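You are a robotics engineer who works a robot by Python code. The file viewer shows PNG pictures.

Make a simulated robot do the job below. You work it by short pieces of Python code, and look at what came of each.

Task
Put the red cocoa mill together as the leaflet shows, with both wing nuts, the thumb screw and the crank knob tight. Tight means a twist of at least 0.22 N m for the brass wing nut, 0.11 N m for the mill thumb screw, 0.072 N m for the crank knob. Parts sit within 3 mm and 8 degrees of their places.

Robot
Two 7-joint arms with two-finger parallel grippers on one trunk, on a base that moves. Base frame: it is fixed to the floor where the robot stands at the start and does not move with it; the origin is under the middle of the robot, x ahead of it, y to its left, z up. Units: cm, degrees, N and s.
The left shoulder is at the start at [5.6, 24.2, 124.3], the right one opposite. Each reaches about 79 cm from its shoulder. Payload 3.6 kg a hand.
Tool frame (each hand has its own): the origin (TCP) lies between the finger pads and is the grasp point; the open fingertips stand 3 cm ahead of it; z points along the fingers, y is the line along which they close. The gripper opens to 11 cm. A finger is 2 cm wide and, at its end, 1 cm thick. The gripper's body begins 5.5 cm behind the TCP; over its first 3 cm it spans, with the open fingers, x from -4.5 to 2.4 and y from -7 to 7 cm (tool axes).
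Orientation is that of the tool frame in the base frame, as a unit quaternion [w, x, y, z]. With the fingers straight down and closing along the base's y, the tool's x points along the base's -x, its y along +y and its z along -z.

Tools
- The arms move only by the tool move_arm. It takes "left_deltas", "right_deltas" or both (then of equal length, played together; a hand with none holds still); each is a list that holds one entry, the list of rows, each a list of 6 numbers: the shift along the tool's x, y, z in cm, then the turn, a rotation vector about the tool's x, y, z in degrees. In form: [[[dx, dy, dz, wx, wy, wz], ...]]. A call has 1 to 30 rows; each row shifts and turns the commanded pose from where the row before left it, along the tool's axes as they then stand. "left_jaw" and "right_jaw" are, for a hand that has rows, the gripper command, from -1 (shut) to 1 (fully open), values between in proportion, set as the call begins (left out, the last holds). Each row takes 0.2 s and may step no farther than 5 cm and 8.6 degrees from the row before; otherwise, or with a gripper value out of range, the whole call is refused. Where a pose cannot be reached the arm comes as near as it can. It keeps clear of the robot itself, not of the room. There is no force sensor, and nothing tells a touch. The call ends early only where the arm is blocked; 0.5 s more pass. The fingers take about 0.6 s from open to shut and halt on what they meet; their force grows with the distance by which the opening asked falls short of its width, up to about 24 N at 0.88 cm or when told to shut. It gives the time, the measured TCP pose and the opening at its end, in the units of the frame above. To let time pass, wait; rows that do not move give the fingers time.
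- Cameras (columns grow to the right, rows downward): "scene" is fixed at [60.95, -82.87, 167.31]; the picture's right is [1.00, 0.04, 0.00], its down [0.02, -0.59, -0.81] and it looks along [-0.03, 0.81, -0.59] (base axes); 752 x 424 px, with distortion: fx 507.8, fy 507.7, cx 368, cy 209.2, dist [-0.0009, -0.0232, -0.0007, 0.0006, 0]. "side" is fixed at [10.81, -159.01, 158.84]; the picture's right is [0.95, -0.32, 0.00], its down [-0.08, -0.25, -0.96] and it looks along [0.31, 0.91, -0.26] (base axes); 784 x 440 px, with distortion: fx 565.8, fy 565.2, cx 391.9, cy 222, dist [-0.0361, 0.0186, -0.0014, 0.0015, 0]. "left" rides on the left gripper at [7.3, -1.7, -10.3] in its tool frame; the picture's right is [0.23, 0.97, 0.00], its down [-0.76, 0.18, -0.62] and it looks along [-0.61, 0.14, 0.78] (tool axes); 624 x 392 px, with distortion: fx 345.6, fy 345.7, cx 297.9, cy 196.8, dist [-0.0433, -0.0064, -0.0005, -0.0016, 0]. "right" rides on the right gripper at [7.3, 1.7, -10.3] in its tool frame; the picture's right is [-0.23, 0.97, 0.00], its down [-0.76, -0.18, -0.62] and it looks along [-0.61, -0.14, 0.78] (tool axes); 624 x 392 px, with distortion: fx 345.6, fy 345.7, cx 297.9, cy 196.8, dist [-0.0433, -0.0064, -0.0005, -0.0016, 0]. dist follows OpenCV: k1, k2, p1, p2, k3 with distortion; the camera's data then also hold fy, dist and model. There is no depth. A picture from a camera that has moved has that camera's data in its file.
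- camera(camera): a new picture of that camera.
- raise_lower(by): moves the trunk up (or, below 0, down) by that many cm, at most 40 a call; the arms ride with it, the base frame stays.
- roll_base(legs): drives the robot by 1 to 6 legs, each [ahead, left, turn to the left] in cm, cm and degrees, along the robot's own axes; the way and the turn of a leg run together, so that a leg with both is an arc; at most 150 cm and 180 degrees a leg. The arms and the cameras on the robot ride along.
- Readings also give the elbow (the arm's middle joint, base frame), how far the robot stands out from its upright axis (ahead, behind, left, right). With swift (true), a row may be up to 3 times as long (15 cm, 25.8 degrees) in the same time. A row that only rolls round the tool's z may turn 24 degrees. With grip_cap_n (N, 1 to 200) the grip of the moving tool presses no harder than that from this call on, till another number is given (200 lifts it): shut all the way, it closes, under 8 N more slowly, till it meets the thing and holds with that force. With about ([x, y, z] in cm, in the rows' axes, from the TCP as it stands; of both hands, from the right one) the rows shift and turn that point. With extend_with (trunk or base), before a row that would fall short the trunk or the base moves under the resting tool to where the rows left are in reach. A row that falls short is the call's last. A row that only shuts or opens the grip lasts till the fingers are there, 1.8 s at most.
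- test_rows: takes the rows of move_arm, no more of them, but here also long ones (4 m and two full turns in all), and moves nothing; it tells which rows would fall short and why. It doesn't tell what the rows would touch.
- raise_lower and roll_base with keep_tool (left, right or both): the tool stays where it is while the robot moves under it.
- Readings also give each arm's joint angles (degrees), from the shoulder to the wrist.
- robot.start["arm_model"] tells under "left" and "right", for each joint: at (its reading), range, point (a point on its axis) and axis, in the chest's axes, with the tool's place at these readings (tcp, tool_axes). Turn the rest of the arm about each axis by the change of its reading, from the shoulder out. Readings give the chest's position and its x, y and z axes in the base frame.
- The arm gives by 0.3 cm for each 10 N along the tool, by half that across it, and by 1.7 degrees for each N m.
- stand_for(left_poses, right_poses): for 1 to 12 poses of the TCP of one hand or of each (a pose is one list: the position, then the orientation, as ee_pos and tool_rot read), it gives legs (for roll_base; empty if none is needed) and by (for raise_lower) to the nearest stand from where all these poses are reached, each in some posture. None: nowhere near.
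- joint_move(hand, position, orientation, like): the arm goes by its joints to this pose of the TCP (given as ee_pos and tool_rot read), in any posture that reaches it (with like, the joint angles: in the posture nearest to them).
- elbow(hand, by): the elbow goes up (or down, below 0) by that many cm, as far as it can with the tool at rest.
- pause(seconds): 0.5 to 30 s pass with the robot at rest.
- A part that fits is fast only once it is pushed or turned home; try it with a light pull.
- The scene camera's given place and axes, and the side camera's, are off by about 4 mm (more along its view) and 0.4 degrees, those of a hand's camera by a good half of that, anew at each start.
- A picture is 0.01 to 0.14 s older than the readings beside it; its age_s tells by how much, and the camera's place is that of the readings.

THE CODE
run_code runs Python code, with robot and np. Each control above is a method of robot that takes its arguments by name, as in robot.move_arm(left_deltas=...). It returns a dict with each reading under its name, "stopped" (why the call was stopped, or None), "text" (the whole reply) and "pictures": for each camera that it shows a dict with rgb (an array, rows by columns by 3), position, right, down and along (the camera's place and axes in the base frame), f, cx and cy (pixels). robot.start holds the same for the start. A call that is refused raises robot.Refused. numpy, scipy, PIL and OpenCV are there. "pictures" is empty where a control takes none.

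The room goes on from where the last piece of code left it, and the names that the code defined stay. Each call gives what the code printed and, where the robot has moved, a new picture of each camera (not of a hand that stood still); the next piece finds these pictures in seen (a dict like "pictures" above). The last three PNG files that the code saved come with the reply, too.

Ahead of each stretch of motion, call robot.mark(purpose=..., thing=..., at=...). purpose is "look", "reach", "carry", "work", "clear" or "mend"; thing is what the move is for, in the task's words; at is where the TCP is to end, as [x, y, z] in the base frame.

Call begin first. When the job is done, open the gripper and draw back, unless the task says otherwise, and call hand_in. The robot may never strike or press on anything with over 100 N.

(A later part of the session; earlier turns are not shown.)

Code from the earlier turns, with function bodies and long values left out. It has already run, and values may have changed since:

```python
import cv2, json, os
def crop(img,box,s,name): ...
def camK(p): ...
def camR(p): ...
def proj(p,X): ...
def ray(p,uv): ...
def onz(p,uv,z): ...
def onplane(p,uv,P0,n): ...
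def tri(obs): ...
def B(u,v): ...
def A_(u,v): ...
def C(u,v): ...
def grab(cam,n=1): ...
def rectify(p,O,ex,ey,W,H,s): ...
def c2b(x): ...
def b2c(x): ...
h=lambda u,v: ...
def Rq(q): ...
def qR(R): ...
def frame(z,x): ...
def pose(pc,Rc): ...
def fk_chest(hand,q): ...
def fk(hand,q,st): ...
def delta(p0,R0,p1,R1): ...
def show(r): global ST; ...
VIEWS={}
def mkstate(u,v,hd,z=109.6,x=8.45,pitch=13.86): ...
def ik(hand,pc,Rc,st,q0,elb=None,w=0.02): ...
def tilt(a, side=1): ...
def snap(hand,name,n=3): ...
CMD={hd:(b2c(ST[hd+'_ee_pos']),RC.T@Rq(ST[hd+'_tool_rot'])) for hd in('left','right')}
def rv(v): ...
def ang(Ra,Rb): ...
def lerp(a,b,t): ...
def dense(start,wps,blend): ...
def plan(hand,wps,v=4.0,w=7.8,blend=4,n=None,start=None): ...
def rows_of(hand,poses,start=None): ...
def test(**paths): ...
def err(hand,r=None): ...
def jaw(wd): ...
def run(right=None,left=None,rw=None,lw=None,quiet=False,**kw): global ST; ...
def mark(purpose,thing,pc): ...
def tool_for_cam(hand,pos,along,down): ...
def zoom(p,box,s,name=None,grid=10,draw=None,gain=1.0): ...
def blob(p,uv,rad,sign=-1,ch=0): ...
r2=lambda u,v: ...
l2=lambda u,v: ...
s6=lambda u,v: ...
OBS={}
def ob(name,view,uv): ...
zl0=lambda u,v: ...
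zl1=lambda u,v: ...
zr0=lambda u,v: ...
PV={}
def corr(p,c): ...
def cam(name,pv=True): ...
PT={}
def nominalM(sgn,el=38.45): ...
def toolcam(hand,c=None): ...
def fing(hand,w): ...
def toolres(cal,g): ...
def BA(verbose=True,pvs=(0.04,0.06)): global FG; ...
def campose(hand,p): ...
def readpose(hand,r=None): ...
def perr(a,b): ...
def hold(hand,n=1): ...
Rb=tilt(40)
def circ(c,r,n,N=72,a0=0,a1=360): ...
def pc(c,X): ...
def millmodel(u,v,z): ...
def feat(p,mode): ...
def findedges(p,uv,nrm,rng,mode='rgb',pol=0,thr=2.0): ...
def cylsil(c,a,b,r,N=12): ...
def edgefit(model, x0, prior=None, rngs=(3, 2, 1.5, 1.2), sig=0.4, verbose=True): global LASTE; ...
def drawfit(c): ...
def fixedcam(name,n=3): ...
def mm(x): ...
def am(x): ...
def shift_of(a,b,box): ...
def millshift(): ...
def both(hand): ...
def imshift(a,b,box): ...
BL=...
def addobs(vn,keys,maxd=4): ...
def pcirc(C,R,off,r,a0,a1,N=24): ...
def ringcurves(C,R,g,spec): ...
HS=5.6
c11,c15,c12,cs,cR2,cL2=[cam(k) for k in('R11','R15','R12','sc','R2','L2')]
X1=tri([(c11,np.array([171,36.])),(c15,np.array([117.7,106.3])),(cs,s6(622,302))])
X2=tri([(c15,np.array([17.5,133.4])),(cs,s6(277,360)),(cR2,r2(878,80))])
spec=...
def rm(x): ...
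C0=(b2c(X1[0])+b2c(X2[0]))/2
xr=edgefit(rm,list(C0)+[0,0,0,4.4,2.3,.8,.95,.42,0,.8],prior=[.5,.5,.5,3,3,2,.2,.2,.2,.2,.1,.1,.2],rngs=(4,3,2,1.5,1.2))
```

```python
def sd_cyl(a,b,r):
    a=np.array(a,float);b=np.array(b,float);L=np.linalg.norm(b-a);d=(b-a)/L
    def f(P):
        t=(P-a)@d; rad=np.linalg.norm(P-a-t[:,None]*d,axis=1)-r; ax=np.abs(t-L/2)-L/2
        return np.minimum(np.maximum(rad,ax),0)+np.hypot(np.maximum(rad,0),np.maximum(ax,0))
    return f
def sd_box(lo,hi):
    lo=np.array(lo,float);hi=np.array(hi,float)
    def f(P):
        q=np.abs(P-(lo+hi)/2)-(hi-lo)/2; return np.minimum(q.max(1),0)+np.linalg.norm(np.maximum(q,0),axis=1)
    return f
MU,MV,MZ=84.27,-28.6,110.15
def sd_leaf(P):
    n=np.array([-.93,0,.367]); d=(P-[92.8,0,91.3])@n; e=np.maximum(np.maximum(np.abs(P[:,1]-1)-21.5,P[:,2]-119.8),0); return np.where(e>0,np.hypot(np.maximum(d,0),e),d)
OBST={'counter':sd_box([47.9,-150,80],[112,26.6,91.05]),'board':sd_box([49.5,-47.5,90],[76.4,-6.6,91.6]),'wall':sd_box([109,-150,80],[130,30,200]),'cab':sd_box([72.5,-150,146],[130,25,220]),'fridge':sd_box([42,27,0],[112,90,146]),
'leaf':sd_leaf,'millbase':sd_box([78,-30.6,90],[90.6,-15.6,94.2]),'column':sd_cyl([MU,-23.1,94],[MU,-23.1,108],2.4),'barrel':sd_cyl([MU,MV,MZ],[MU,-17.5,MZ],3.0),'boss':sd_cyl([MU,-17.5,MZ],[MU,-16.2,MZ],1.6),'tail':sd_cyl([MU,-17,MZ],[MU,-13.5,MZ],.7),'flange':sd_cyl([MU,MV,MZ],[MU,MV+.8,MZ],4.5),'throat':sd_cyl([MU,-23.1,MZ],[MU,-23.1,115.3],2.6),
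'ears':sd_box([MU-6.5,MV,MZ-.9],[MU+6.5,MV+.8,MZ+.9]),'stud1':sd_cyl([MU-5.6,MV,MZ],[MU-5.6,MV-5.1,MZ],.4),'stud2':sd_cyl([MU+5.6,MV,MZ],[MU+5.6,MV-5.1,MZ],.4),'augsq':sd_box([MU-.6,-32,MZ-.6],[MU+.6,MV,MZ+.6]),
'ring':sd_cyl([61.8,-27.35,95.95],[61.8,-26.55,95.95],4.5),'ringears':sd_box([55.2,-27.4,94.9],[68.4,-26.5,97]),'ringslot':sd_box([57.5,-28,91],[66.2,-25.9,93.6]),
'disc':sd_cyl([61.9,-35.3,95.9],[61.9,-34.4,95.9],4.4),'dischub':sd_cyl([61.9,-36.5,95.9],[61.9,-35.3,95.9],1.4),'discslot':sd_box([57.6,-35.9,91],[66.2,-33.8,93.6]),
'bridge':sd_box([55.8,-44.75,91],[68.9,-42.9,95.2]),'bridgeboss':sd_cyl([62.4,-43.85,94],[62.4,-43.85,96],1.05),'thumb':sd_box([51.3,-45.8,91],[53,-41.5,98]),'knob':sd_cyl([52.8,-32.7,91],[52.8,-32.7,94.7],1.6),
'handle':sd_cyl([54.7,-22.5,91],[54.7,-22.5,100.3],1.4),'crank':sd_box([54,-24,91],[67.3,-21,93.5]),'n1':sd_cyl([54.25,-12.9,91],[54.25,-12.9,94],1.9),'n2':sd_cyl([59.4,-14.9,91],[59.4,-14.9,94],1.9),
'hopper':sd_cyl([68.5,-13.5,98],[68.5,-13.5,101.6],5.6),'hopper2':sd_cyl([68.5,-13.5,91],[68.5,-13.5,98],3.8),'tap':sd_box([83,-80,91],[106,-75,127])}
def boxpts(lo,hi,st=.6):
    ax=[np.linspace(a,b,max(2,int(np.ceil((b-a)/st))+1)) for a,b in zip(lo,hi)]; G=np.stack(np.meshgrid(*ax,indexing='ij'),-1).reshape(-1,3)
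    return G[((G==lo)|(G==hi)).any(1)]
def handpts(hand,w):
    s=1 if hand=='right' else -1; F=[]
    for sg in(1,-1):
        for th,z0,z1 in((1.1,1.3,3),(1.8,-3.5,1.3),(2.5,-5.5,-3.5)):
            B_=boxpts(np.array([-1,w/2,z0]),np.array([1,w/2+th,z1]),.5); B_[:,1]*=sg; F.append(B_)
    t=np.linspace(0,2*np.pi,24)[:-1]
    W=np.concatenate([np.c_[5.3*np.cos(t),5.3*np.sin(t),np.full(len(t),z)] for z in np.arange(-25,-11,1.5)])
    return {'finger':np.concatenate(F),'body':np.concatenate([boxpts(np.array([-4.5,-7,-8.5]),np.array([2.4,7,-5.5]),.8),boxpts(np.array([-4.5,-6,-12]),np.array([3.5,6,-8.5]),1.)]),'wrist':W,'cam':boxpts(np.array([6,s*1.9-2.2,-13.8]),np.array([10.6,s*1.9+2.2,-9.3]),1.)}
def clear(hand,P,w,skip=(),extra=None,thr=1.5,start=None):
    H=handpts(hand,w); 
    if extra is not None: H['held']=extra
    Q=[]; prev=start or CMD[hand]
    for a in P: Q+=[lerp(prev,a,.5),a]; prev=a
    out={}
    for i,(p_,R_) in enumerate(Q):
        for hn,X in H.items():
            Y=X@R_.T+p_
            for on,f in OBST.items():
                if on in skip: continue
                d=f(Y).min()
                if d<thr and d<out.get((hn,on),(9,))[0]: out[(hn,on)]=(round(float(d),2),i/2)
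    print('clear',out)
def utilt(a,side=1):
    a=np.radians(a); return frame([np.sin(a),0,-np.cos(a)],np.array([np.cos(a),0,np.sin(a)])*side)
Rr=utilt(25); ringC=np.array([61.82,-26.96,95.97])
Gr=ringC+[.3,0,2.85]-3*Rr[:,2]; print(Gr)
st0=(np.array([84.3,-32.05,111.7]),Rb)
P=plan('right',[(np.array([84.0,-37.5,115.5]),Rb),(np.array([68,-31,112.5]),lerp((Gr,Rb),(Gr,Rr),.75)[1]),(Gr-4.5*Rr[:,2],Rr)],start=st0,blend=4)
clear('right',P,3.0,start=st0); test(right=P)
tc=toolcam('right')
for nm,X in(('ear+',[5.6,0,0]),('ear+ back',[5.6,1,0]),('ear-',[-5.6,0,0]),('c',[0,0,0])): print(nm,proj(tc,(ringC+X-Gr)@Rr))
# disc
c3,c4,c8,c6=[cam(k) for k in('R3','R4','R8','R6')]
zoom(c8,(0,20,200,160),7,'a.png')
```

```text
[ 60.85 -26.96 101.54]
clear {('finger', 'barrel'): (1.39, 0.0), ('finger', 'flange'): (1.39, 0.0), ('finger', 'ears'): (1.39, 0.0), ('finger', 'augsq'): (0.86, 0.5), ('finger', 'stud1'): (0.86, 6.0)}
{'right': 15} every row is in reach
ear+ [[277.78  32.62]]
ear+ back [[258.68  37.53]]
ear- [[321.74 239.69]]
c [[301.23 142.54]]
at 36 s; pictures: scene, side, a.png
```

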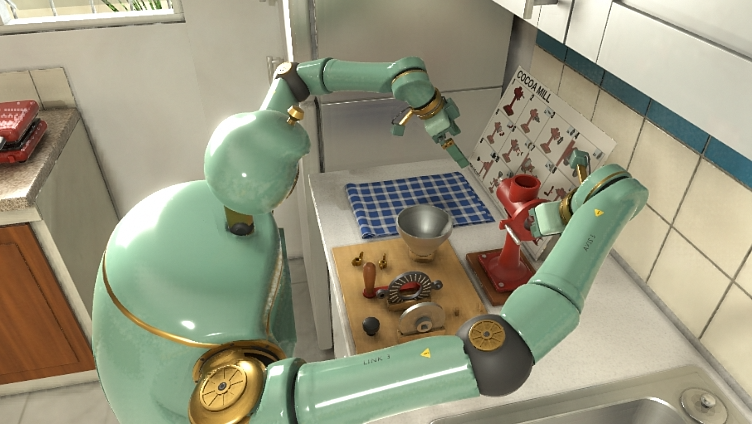

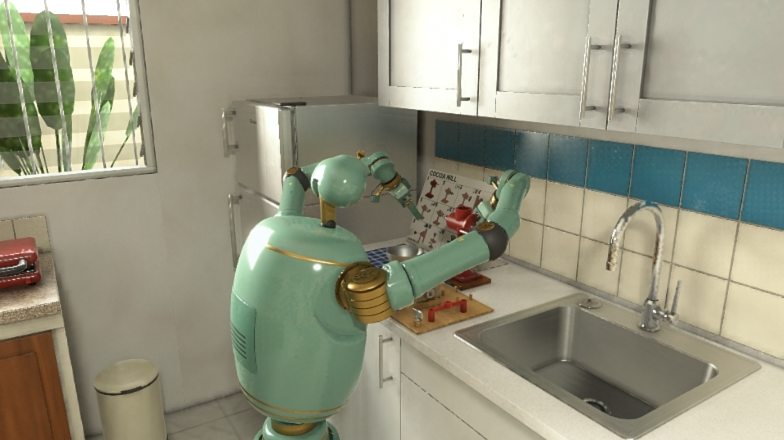

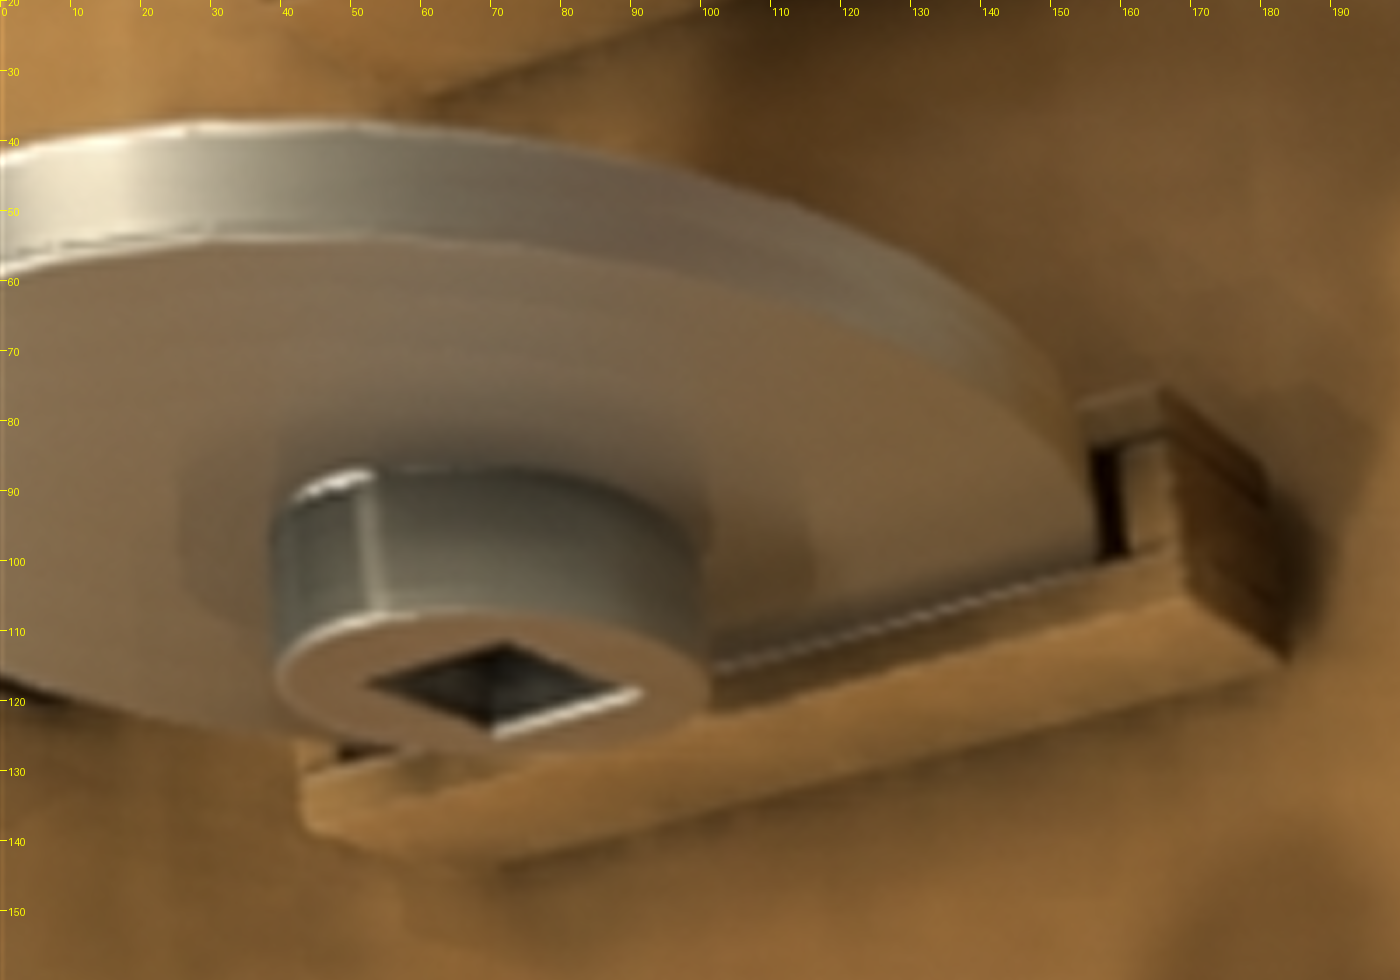

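```python
r=run(right=plan('right',[(np.array([84.3,-31.95,111.72]),Rb)],v=.6)); print(both('right'))
p=snap('right','R18'); print(imshift(VIEWS['R17'],p,(395,35,455,90)),imshift(VIEWS['R17'],p,(280,155,305,185)))
mark('reach','fixed grinding ring',Gr)
P=hold('right',1)+plan('right',[(np.array([84.0,-38.5,116.2]),Rb),(np.array([68,-31,112.5]),lerp((Gr,Rb),(Gr,Rr),.75)[1]),(Gr-4.0*Rr[:,2],Rr)],blend=4)
r=run(right=P,rw=2.8); p=snap('right','R19'); print('cam',perr(campose('right',p),CMD['right']))
zoom(p,(150,0,450,260),4,'a.png',draw=[(pc(cam('R19'),X),(0,255,255),'line') for c,X,o in ringcurves(xr[:3],rv(xr[3:6]),xr[6:],[(0,k,0,360) for k in('out','outb','e+','e-','h+','h-','in')])])
```

```text
right t 37.1 tcp [ 84.29 -32.21 111.7 ] err [-0.01 -0.26 -0.02] [ 0.15 -0.01 -0.06] w 1.17 q [119.9, 13.4, -85.3, 52.0, -81.0, 94.8, -77.1] elb [ 61.29 -59.95 118.12]
[-0.06 -0.2   0.01  0.06 -0.05 -0.02]
(array([-0.13, -0.12], dtype=float32), 0.997) (array([0.01, 0.03], dtype=float32), 0.998)
right t 41.6 tcp [ 59.11 -27.1  105.08] err [-0.05 -0.14 -0.08] [ 0.3  -0.17  0.15] w 2.74 q [143.2, 4.4, -94.0, 116.3, -108.3, 97.1, 80.7] elb [ 55.69 -54.96 128.86]
cam [ 0.11 -0.09  0.01  0.28 -0.1   0.14]
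at 42 s; pictures: scene, right, side, a.png
```

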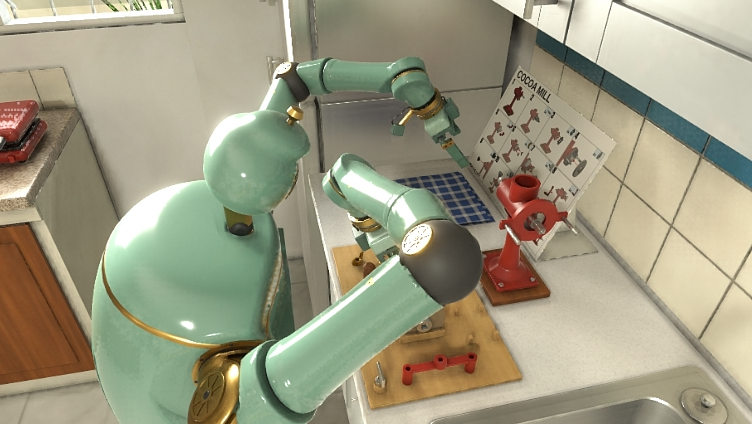

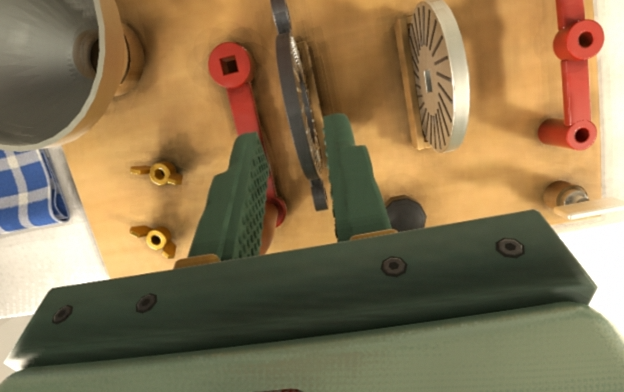

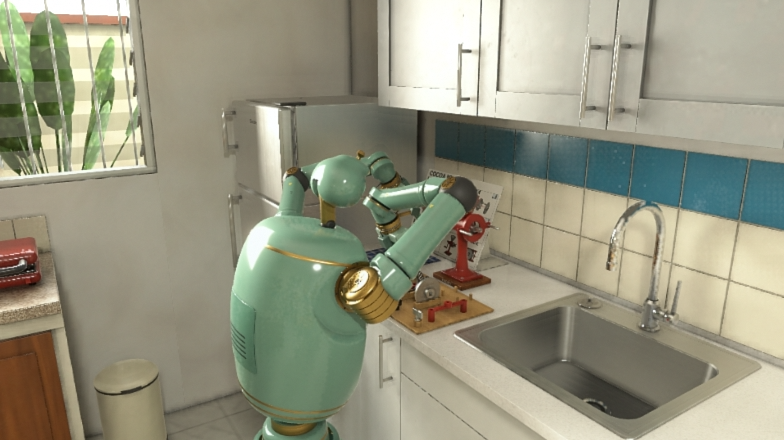

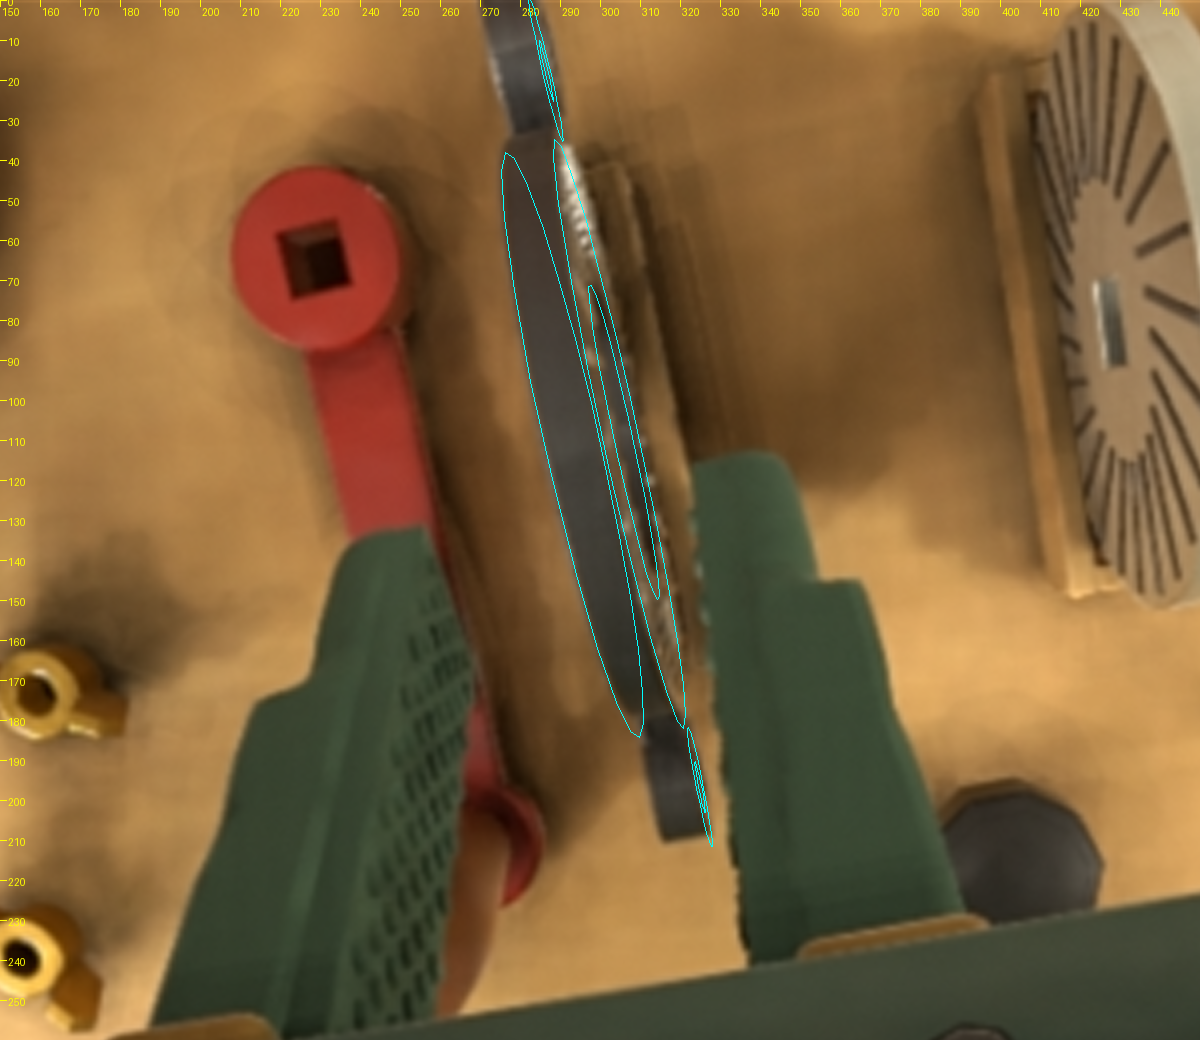

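```python
sA=fixedcam('sc',4); dA=fixedcam('sd',4)
addobs('R19',['crank','n1','n2','bC','b1'])
BA(['crank','n1','n2','bC','b1'],pvs=(.06,.07)); print(PV['R19'])
c11,c15,c12,cs,cR2,cL2,c19=[cam(k) for k in('R11','R15','R12','sc','R2','L2','R19')]
def moved(c,d): q=dict(c); q['position']=c['position']+c2b(d); q['src']=c; return q
def spec_(c11):
    return [(c11,'outb',45,85),(c11,'in',40,85),(c11,'inb',250,300),(c11,'e+',-100,0),(c11,'e+b',20,140),(c11,'h+',0,360),(c11,'e-',230,290),
(c15,'outb',40,140),(c15,'in',40,100),(c15,'inb',260,300),(c15,'e+b',40,120),(c15,'e-',180,280),
(cs,'outb',60,150),(cs,'in',60,170),(cs,'e-',150,300),(cs,'e+',-80,20),(cs,'e+b',40,130),(cR2,'outb',30,100),(cL2,'out',40,130),(c19,'outb',30,130),(c19,'e-b',60,150),(c19,'e+b',10,110)]
feat(c11,'rgb')
def rm(x): return ringcurves(x[:3],rv(x[3:6]),x[6:13],spec_(moved(c11,x[13:16])))
xr=edgefit(rm,list(xr[:13])+[0,0,0],prior=[.5,.5,.5,3,3,2,.2,.2,.2,.2,.1,.1,.2,.1,.1,.1],rngs=(2,1.5,1.2))
ringC=xr[:3]+[0,.39,0]; Gr=ringC+[.3,0,2.85]-3*Rr[:,2]+[0,.1,0]
P=plan('right',[(Gr,Rr)],v=2); clear('right',P,2.8,thr=2)
zoom(sA,(490,165,590,260),11,'a.png')
```

```text
R19 {'crank': [-0.4, -2.8], 'n1': [-0.9, -2.1], 'n2': [0.0, -2.9], 'bC': [1.4, -3.5], 'b1': [1.5, -3.2]}
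right [ 0.2  -0.03 -0.5  -0.42 -0.17  0.3 ] +- [0.02 0.04 0.07 0.08 0.06 0.06]
left [ 0.05  0.23  0.54 -0.14  0.07 -0.03] +- [0.02 0.04 0.07 0.09 0.07 0.06]
sc [-0.08 -0.03  1.14  0.03  0.13  0.21] +- [0.24 0.26 0.23 0.14 0.13 0.15]
sd [ 0.15  0.16 -0.26 -0.19 -0.19  0.16] +- [0.33 0.35 0.52 0.13 0.11 0.19]
FG [ 0.95  0.11  2.93  2.32 -6.54  4.61  2.54] rms 0.6817265268036611
b1 [ 56.85 -43.91  95.26] +- [0.04 0.04 0.08] {'sc': 0.1, 'R2': 0.0, 'sd': 0.1, 'L0': 0.4, 'R0': 0.1, 'R3': 0.1, 'R8': 0.0, 'R6': 0.2, 'R19': 0.2}
bC [ 62.46 -43.88  96.05] +- [0.04 0.04 0.07] {'sc': 0.2, 'R2': 0.4, 'L2': 0.4, 'sd': 0.2, 'R0': 0.1, 'R3': 0.4, 'R4': 0.2, 'R8': 0.1, 'R6': 0.1, 'R19': 0.0}
n1 [ 54.33 -12.92  93.  ] +- [0.05 0.04 0.09] {'L2': 0.1, 'sc': 0.5, 'L0': 0.3, 'L1': 0.1, 'R12': 0.2, 'R13': 0.1, 'R14': 0.2, 'R15': 0.1, 'R16': 0.1, 'R17': 0.1, 'R19': 0.5}
n2 [ 59.5  -14.96  93.  ] +- [0.05 0.04 0.09] {'L2': 0.3, 'sc': 0.3, 'L0': 0.2, 'L1': 0.1, 'R12': 0.0, 'R13': 0.1, 'R14': 0.1, 'R15': 0.3, 'R16': 0.1, 'R17': 0.1, 'R19': 0.5}
crank [ 65.86 -22.53  93.46] +- [0.04 0.04 0.08] {'L2': 0.2, 'R2': 0.7, 'L0': 0.2, 'R0': 0.3, 'R12': 0.1, 'R13': 0.2, 'R14': 0.4, 'R15': 0.2, 'R16': 0.1, 'R17': 0.1, 'R19': 0.1}
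cost 110.50993911268246 dof 199
[ 0.01  0.07  0.04 -0.04  0.   -0.01]
fit [61.856, -27.404, 96.192, 0.354, 0.304, 0.476, 4.347, 2.411, 0.743, 0.998, 0.421, -0.02, 0.744, -0.064, 0.081, 0.064] 
 +- [0.017, 0.015, 0.027, 0.216, 0.18, 0.076, 0.024, 0.026, 0.017, 0.011, 0.013, 0.013, 0.013, 0.031, 0.033, 0.051] 
 res [(24, 0.08, 0.47), (17, -0.09, 0.26), (24, 0.17, 0.43), (24, -0.04, 0.15), (24, 0.14, 0.22), (24, 0.15, 0.55), (20, -0.09, 0.06), (20, 0.18, 0.65), (18, 0.43, 0.51), (22, -0.08, 0.36), (24, 0.22, 0.21), (24, -0.14, 0.17), (24, 0.03, 0.24), (23, 0.57, 0.63), (24, 0.03, 0.37), (24, 0.02, 0.08), (24, -0.26, 0.35), (21, -0.48, 0.37), (24, -0.0, 0.29), (24, 0.05, 0.3), (24, -0.1, 0.18), (12, -0.55, 0.44)]
clear {('finger', 'ring'): (0.96, 3.5), ('finger', 'ringears'): (1.86, 3.5)}
at 42 s; pictures: a.png
```

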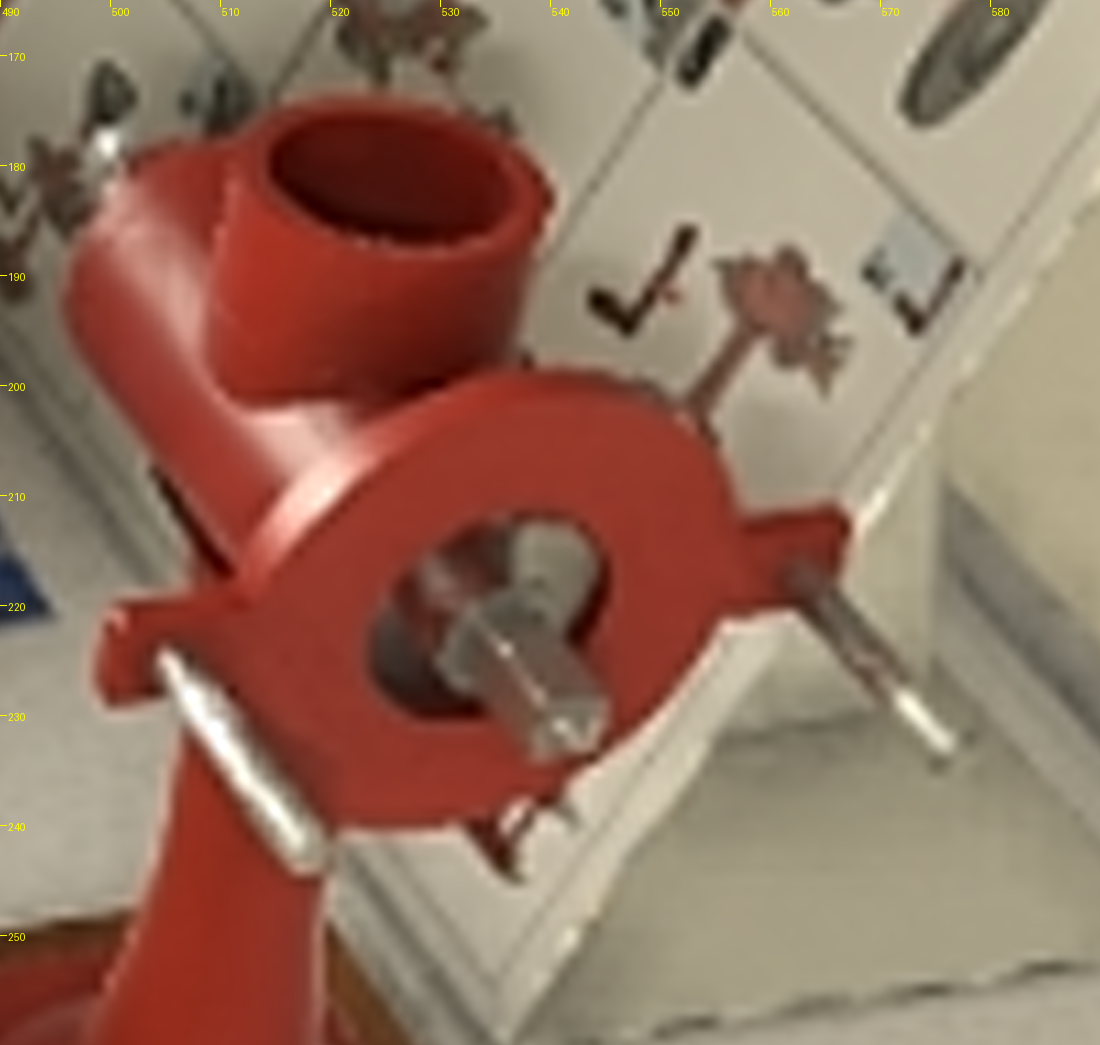

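```python
ringC=np.array([61.86,-27.0,96.05]); Gr=ringC+[.3,0.08,2.9]-3*Rr[:,2]
r=run(right=plan('right',[(Gr,Rr)],v=2)); p=snap('right','R20'); print('cam',perr(campose('right',p),CMD['right']))
r=run(right=hold('right'),rw=0); p=snap('right','R21'); print('cam',perr(campose('right',p),CMD['right']))
zoom(VIEWS['R20'],(200,0,400,260),4,'a.png'); zoom(p,(200,0,400,260),4,'b.png')
```

```text
right t 42.8 tcp [ 60.99 -27.08 101.47] err [ 0.1  -0.16 -0.2 ] [ 0.3  -0.17  0.15] w 2.74 q [139.1, 3.7, -98.3, 116.3, -112.6, 93.7, 83.0] elb [ 57.34 -54.89 127.1 ]
cam [ 0.19 -0.07 -0.09  0.26 -0.17  0.04]
right t 43.4 tcp [ 60.94 -27.06 101.42] err [ 0.05 -0.14 -0.25] [ 0.19 -0.16  0.13] w 0.7 q [139.1, 3.6, -98.3, 116.3, -112.6, 93.8, 83.0] elb [ 56.96 -54.56 126.93]
cam [ 0.14 -0.04 -0.13  0.18 -0.14  0.03]
at 43 s; pictures: scene, right, side, a.png, b.png
```

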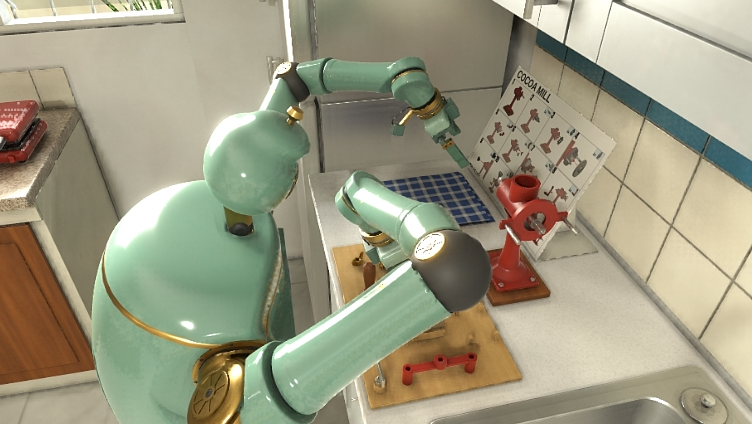

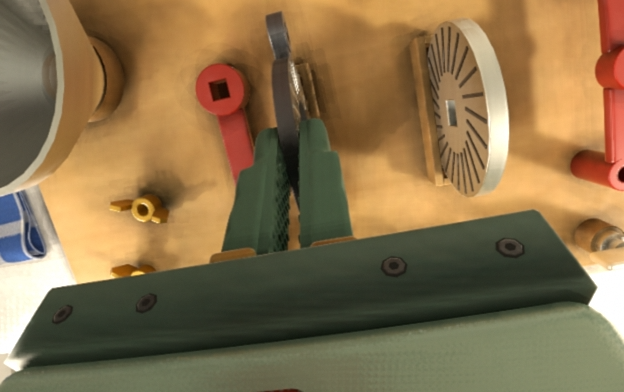

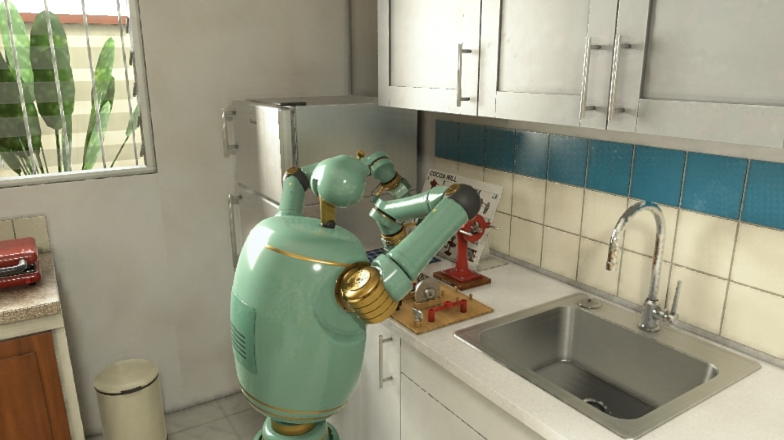

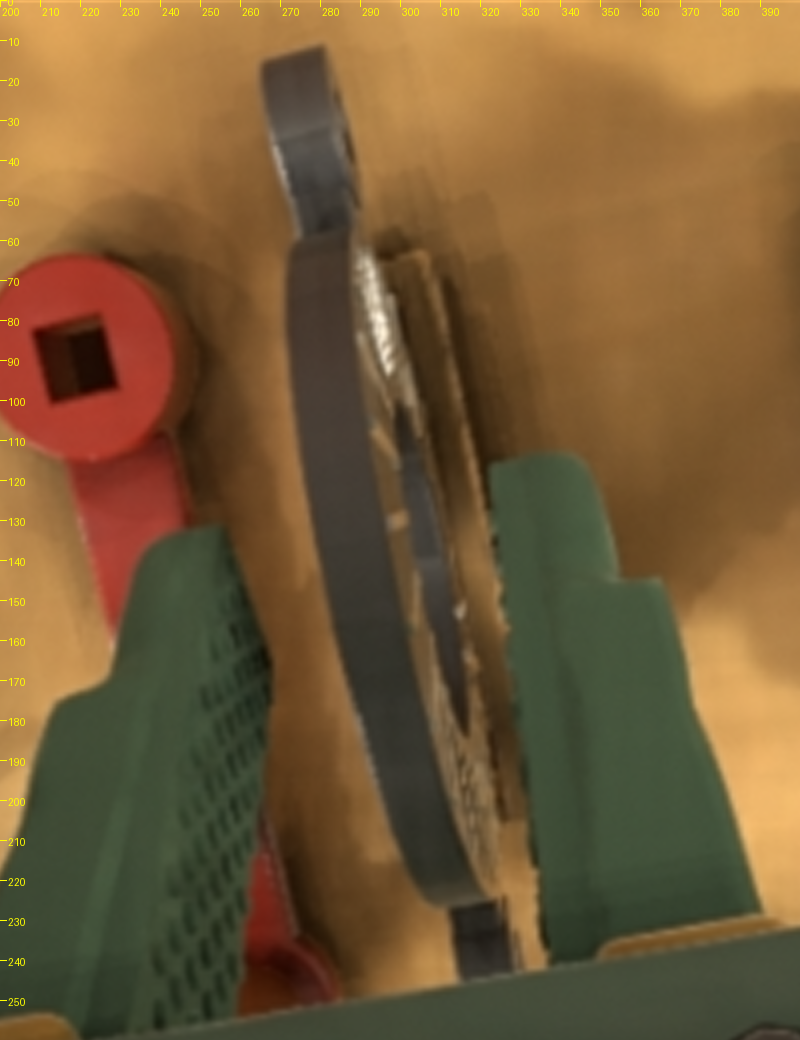

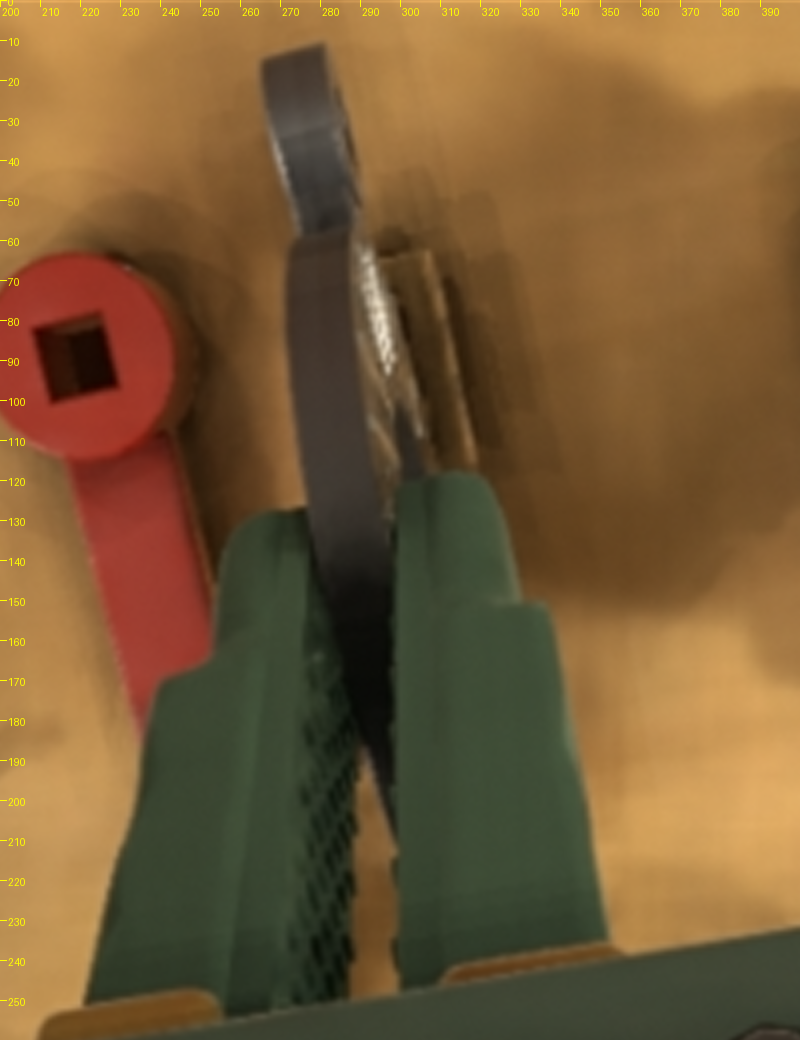

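```python
off=np.array([-0.87,-0.02,5.43])
ringpts=np.concatenate([pcirc([0,0,0],np.eye(3),(0,y,0),4.5,0,360,40) for y in(-.4,.4)]+[pcirc([0,0,0],np.eye(3),(s*5.6,y,0),1,0,360,12) for y in(-.4,.4) for s in(1,-1)])
held=(ringpts-off)@Rr
T=np.array([84.3,-34.65,110.2])+off
P=plan('right',[(Gr+[0,0,5],Rr),(np.array([66,-35.8,109])+off,Rr),(np.array([81,-35.6,110.2])+off,Rr),(T,Rr)],v=3.3,blend=3)
clear('right',P,.7,skip=('ring','ringears'),extra=held); test(right=P)
mark('carry','fixed grinding ring',T+[0,4.3,0])
r=run(right=P); p=snap('right','R22'); print('cam',perr(campose('right',p),CMD['right']))
zoom(p,(100,0,400,260),4,'a.png'); s22=fixedcam('sc'); zoom(s22,(490,170,610,280),9,'b.png'); d22=fixedcam('sd'); zoom(d22,(440,190,520,260),12,'c.png')
```

```text
clear {('held', 'counter'): (1.32, 0.0), ('held', 'board'): (0.77, 0.0), ('held', 'ringslot'): (-0.7, 0.0), ('held', 'stud1'): (0.71, 12.0), ('held', 'stud2'): (0.71, 12.0)}
{'right': 13} every row is in reach
right t 47.1 tcp [ 83.37 -34.77 115.66] err [-0.06 -0.1   0.03] [ 0.31 -0.06  0.16] w 0.71 q [140.9, 7.3, -105.8, 64.9, -103.1, 98.7, 24.3] elb [ 56.85 -56.71 127.67]
cam [-0.06  0.01  0.05  0.32 -0.03  0.09]
at 47 s; pictures: scene, right, side, a.png, b.png, c.png
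```

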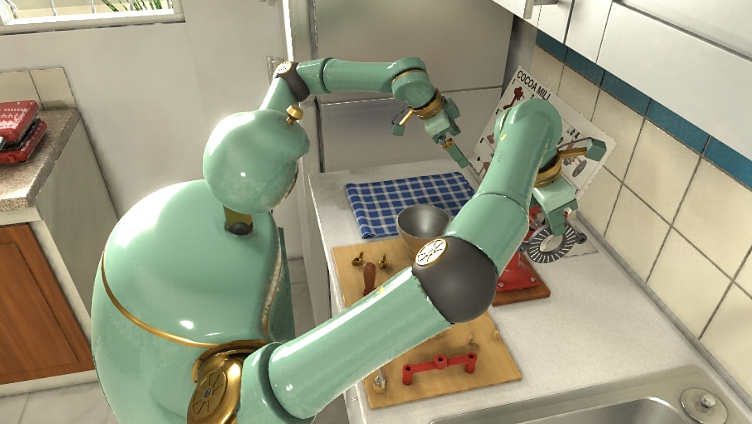

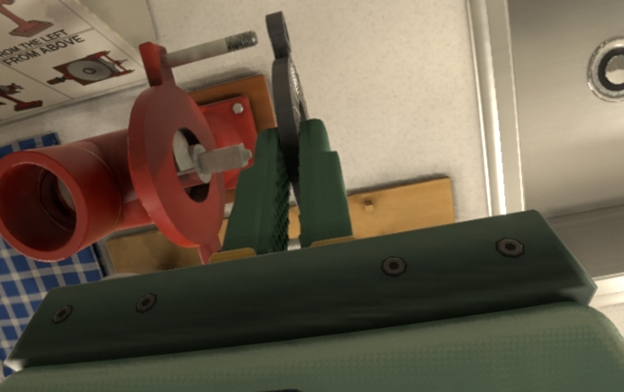

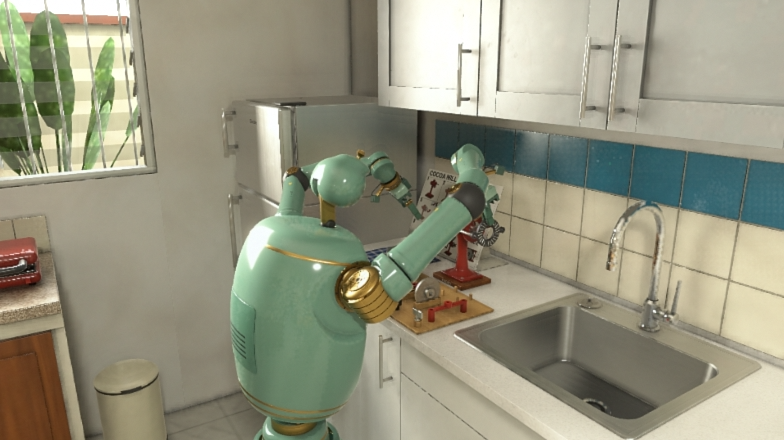

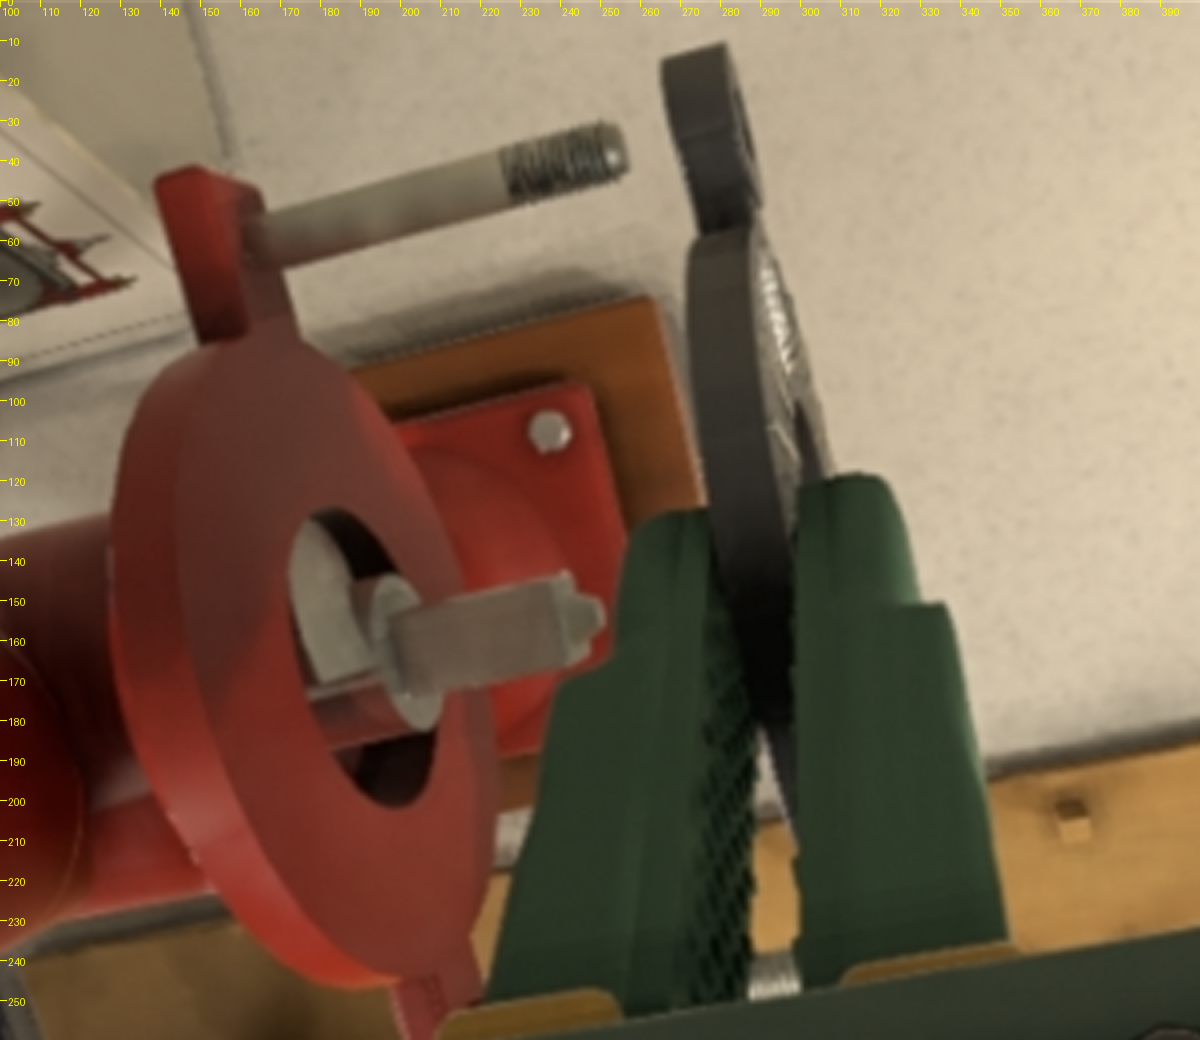

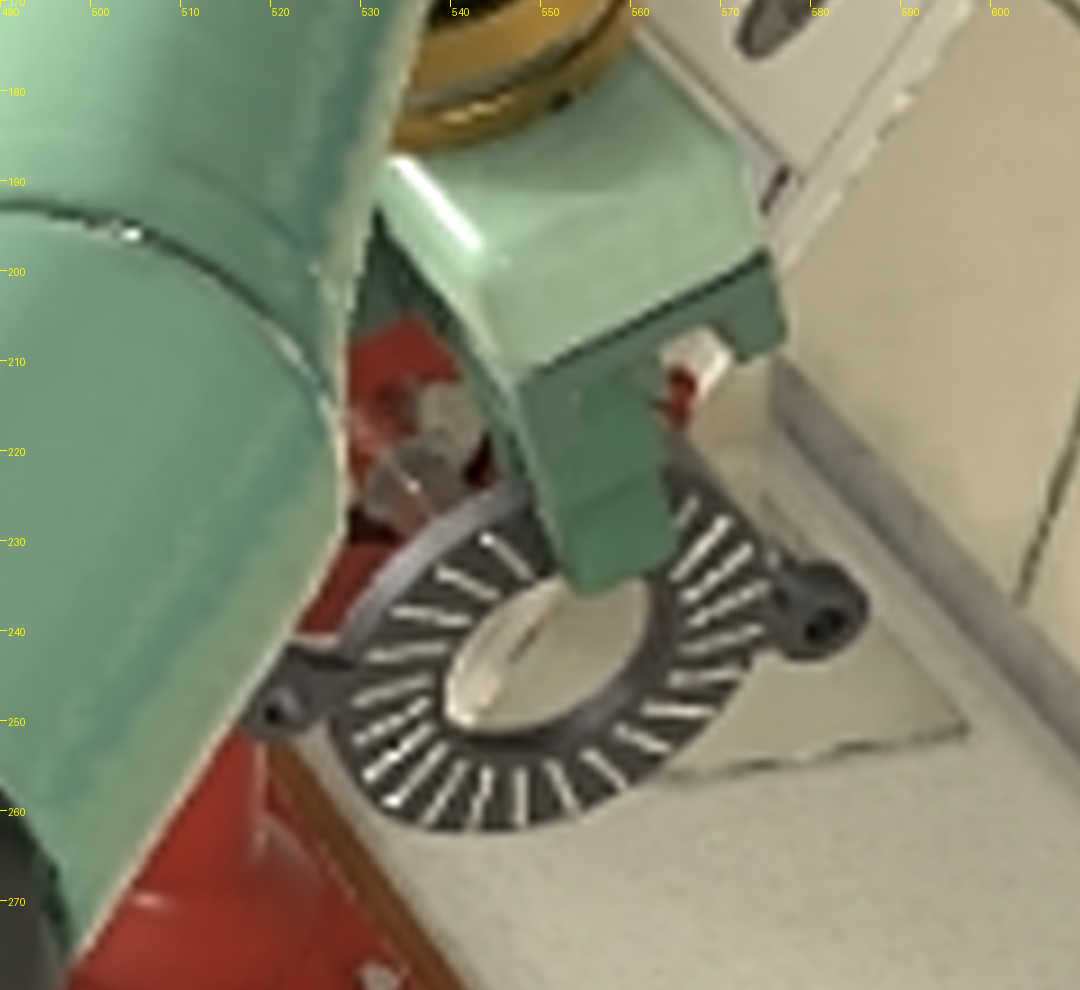

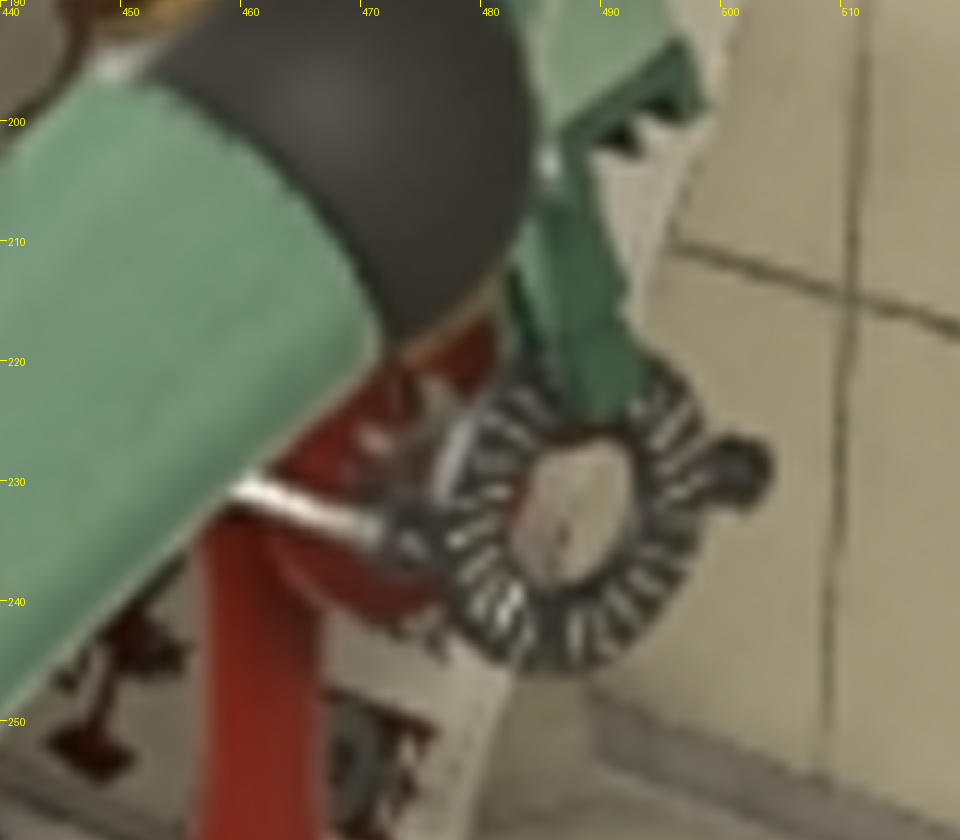

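```python
c12,c13,c16,c22,cs,cd=[cam(k) for k in('R12','R13','R16','R22','sc','sd')]
sA=cam(sA if 'cal' in sA else dict(VIEWS['sc'],rgb=sA['rgb'])); dA=cam(dict(VIEWS['sd'],rgb=dA['rgb']))
def clean(c): return {k:v for k,v in c.items() if not k.startswith('_f')}
sA,dA,s22,d22=[clean(c) for c in(sA,dA,s22,d22)]
def millcurves(C,R,g,spec):
    rb,rf,rs,hs=g; L=[]
    for c,k,a0,a1,*o in spec:
        o=dict(o[0]) if o else {}; o['src']=c.get('src',c)
        if k=='bore': L.append((c,pcirc(C,R,(0,0,0),rb,a0,a1,30),o))
        elif k=='fl': L.append((c,pcirc(C,R,(0,0,0),rf,a0,a1),o))
        else:
            s=1 if k=='s+' else -1
            for X in cylsil(c,C+R@[s*hs,-a0,0],C+R@[s*hs,-a1,0],rs,16): L.append((c,X,o))
    return L
def wsrc(L): return [(c,X,dict(o,src=c.get('src',c))) for c,X,o in L]
def jm(x):
    C=x[:3];R=rv([0,0,x[3]]); g=x[4:8]
    m12,m13,m16,m22=[moved(c,x[8+3*i:11+3*i]) for i,c in enumerate((c12,c13,c16,c22))]
    ms,ms2=moved(cs,x[20:23]),moved(s22,x[20:23]); md,md2=moved(cd,x[23:26]),moved(d22,x[23:26])
    L=millcurves(C,R,g,[(m12,'s-',.7,3.3),(m12,'s+',2.6,4.5),(m13,'s-',.7,3.3),(m13,'s+',.7,3.3),(m13,'bore',10,100),(m13,'fl',215,250),(m13,'fl',320,345),(m16,'s-',.7,3.3),(m16,'s+',.7,3.3),(m16,'bore',-10,60),(m16,'fl',215,250),(m16,'fl',320,345),
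      (m22,'s+',1,3.4),(m22,'bore',-30,20),(m22,'bore',130,230),(m22,'fl',-50,-20),(ms,'bore',0,360,{'mode':'r'}),(ms,'fl',240,330),(md,'bore',0,360,{'mode':'r'}),(md,'fl',-60,-20),(md,'fl',20,60)])
    Cr=x[26:29];Rg_=rv(x[29:32]); gr=x[32:39]
    L+=wsrc(ringcurves(Cr,Rg_,gr,[(ms2,'out',215,335),(ms2,'inb',200,290),(ms2,'in',110,170),(ms2,'outb',110,160),(ms2,'e+',-90,20),(ms2,'e+b',40,80),(ms2,'e-',230,290),(md2,'out',250,335),(md2,'e+',-80,30),(md2,'inb',230,330),(m22,'outb',30,75),(m22,'e+b',10,110),(m22,'e+',-100,-20),(m22,'out',-60,-20)]))
    L.append((m22,np.linspace(Cr+Rg_@[5.6+gr[3]*.985,.1,gr[3]*.17],Cr+Rg_@[5.6+gr[3]*.985,.65,gr[3]*.17],8),{'src':c22}))
    return L
x0=[84.27,-28.62,110.2,.3,2.1,4.45,.375,5.6]+[0]*18+[84.27,-35.05,110.22,.3,0,.3, 4.42,2.42,.75,1.0,.42,0,.75]
pr=[1,1,1,.5,.2,.2,.1,.02]+[.04]*6+[.04]*3+[.07]*3+[.15]*6+[.5]*3+[1,2,1, .1,.1,.05,.03,.05,.02,.05]
xj=edgefit(jm,x0,pr,rngs=(2.5,1.5,1.2))
def relring(xj):
    Rm=rv([0,0,xj[3]]); Rg_=rv(xj[29:32])
    for s in(1,-1): print('ear',s,Rm.T@(xj[26:29]+Rg_@[s*5.6,.75,0]-xj[:3])-[s*xj[7],0,0])
relring(xj)
zoom(c22,(100,0,400,260),4,'a.png',draw=drawfit(c22)); zoom(s22,(510,210,600,270),13,'b.png',draw=drawfit(s22)); zoom(d22,(460,210,515,255),16,'c.png',draw=drawfit(d22))
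```

```text
fit [84.35, -28.526, 110.08, 0.198, 2.125, 4.493, 0.371, 5.598, 0.04, 0.0, -0.005, -0.004, 0.048, 0.002, -0.025, -0.005, 0.027, -0.005, -0.131, -0.061, -0.089, -0.016, -0.053, -0.048, 0.017, -0.019, 84.229, -35.12, 110.204, 0.365, 0.037, -0.285, 4.401, 2.286, 0.732, 0.972, 0.42, -0.013, 0.751] 
 +- [0.022, 0.032, 0.044, 0.057, 0.008, 0.017, 0.002, 0.015, 0.022, 0.04, 0.023, 0.022, 0.026, 0.023, 0.022, 0.026, 0.023, 0.022, 0.028, 0.033, 0.076, 0.095, 0.086, 0.101, 0.108, 0.063, 0.03, 0.037, 0.056, 0.252, 0.365, 0.259, 0.028, 0.031, 0.027, 0.02, 0.05, 0.014, 0.018] 
 res [(16, 0.32, 0.22), (16, -0.25, 0.13), (15, -0.01, 0.16), (16, -0.03, 0.36), (16, 0.28, 0.15), (16, -0.22, 0.16), (16, -0.2, 0.11), (16, 0.19, 0.09), (29, 0.02, 0.29), (19, 0.01, 0.51), (23, 0.05, 0.22), (16, 0.16, 0.18), (16, -0.19, 0.14), (16, -0.22, 0.11), (16, 0.21, 0.08), (30, 0.09, 0.12), (21, 0.02, 0.21), (24, 0.05, 0.16), (16, -0.21, 0.07), (16, 0.15, 0.07), (30, -0.03, 0.24), (29, 0.02, 0.11), (24, 0.05, 0.24), (30, -0.01, 0.09), (24, -0.07, 0.42), (30, -0.11, 0.17), (24, -0.09, 0.08), (24, -0.06, 0.07), (23, -0.08, 0.28), (23, 0.15, 0.36), (24, -0.13, 0.07), (24, 0.08, 0.1), (24, -0.05, 0.04), (24, -0.02, 0.02), (17, 0.05, 0.24), (24, 0.06, 0.14), (24, -0.1, 0.04), (24, 0.09, 0.25), (24, -0.03, 0.13), (24, 0.04, 0.19), (24, 0.06, 0.08), (24, -0.14, 0.25), (8, 0.03, 0.06)]
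ear 1 [-0.14 -5.89  0.13]
ear -1 [-0.14 -5.8   0.13]
at 47 s; pictures: a.png, b.png, c.png
```

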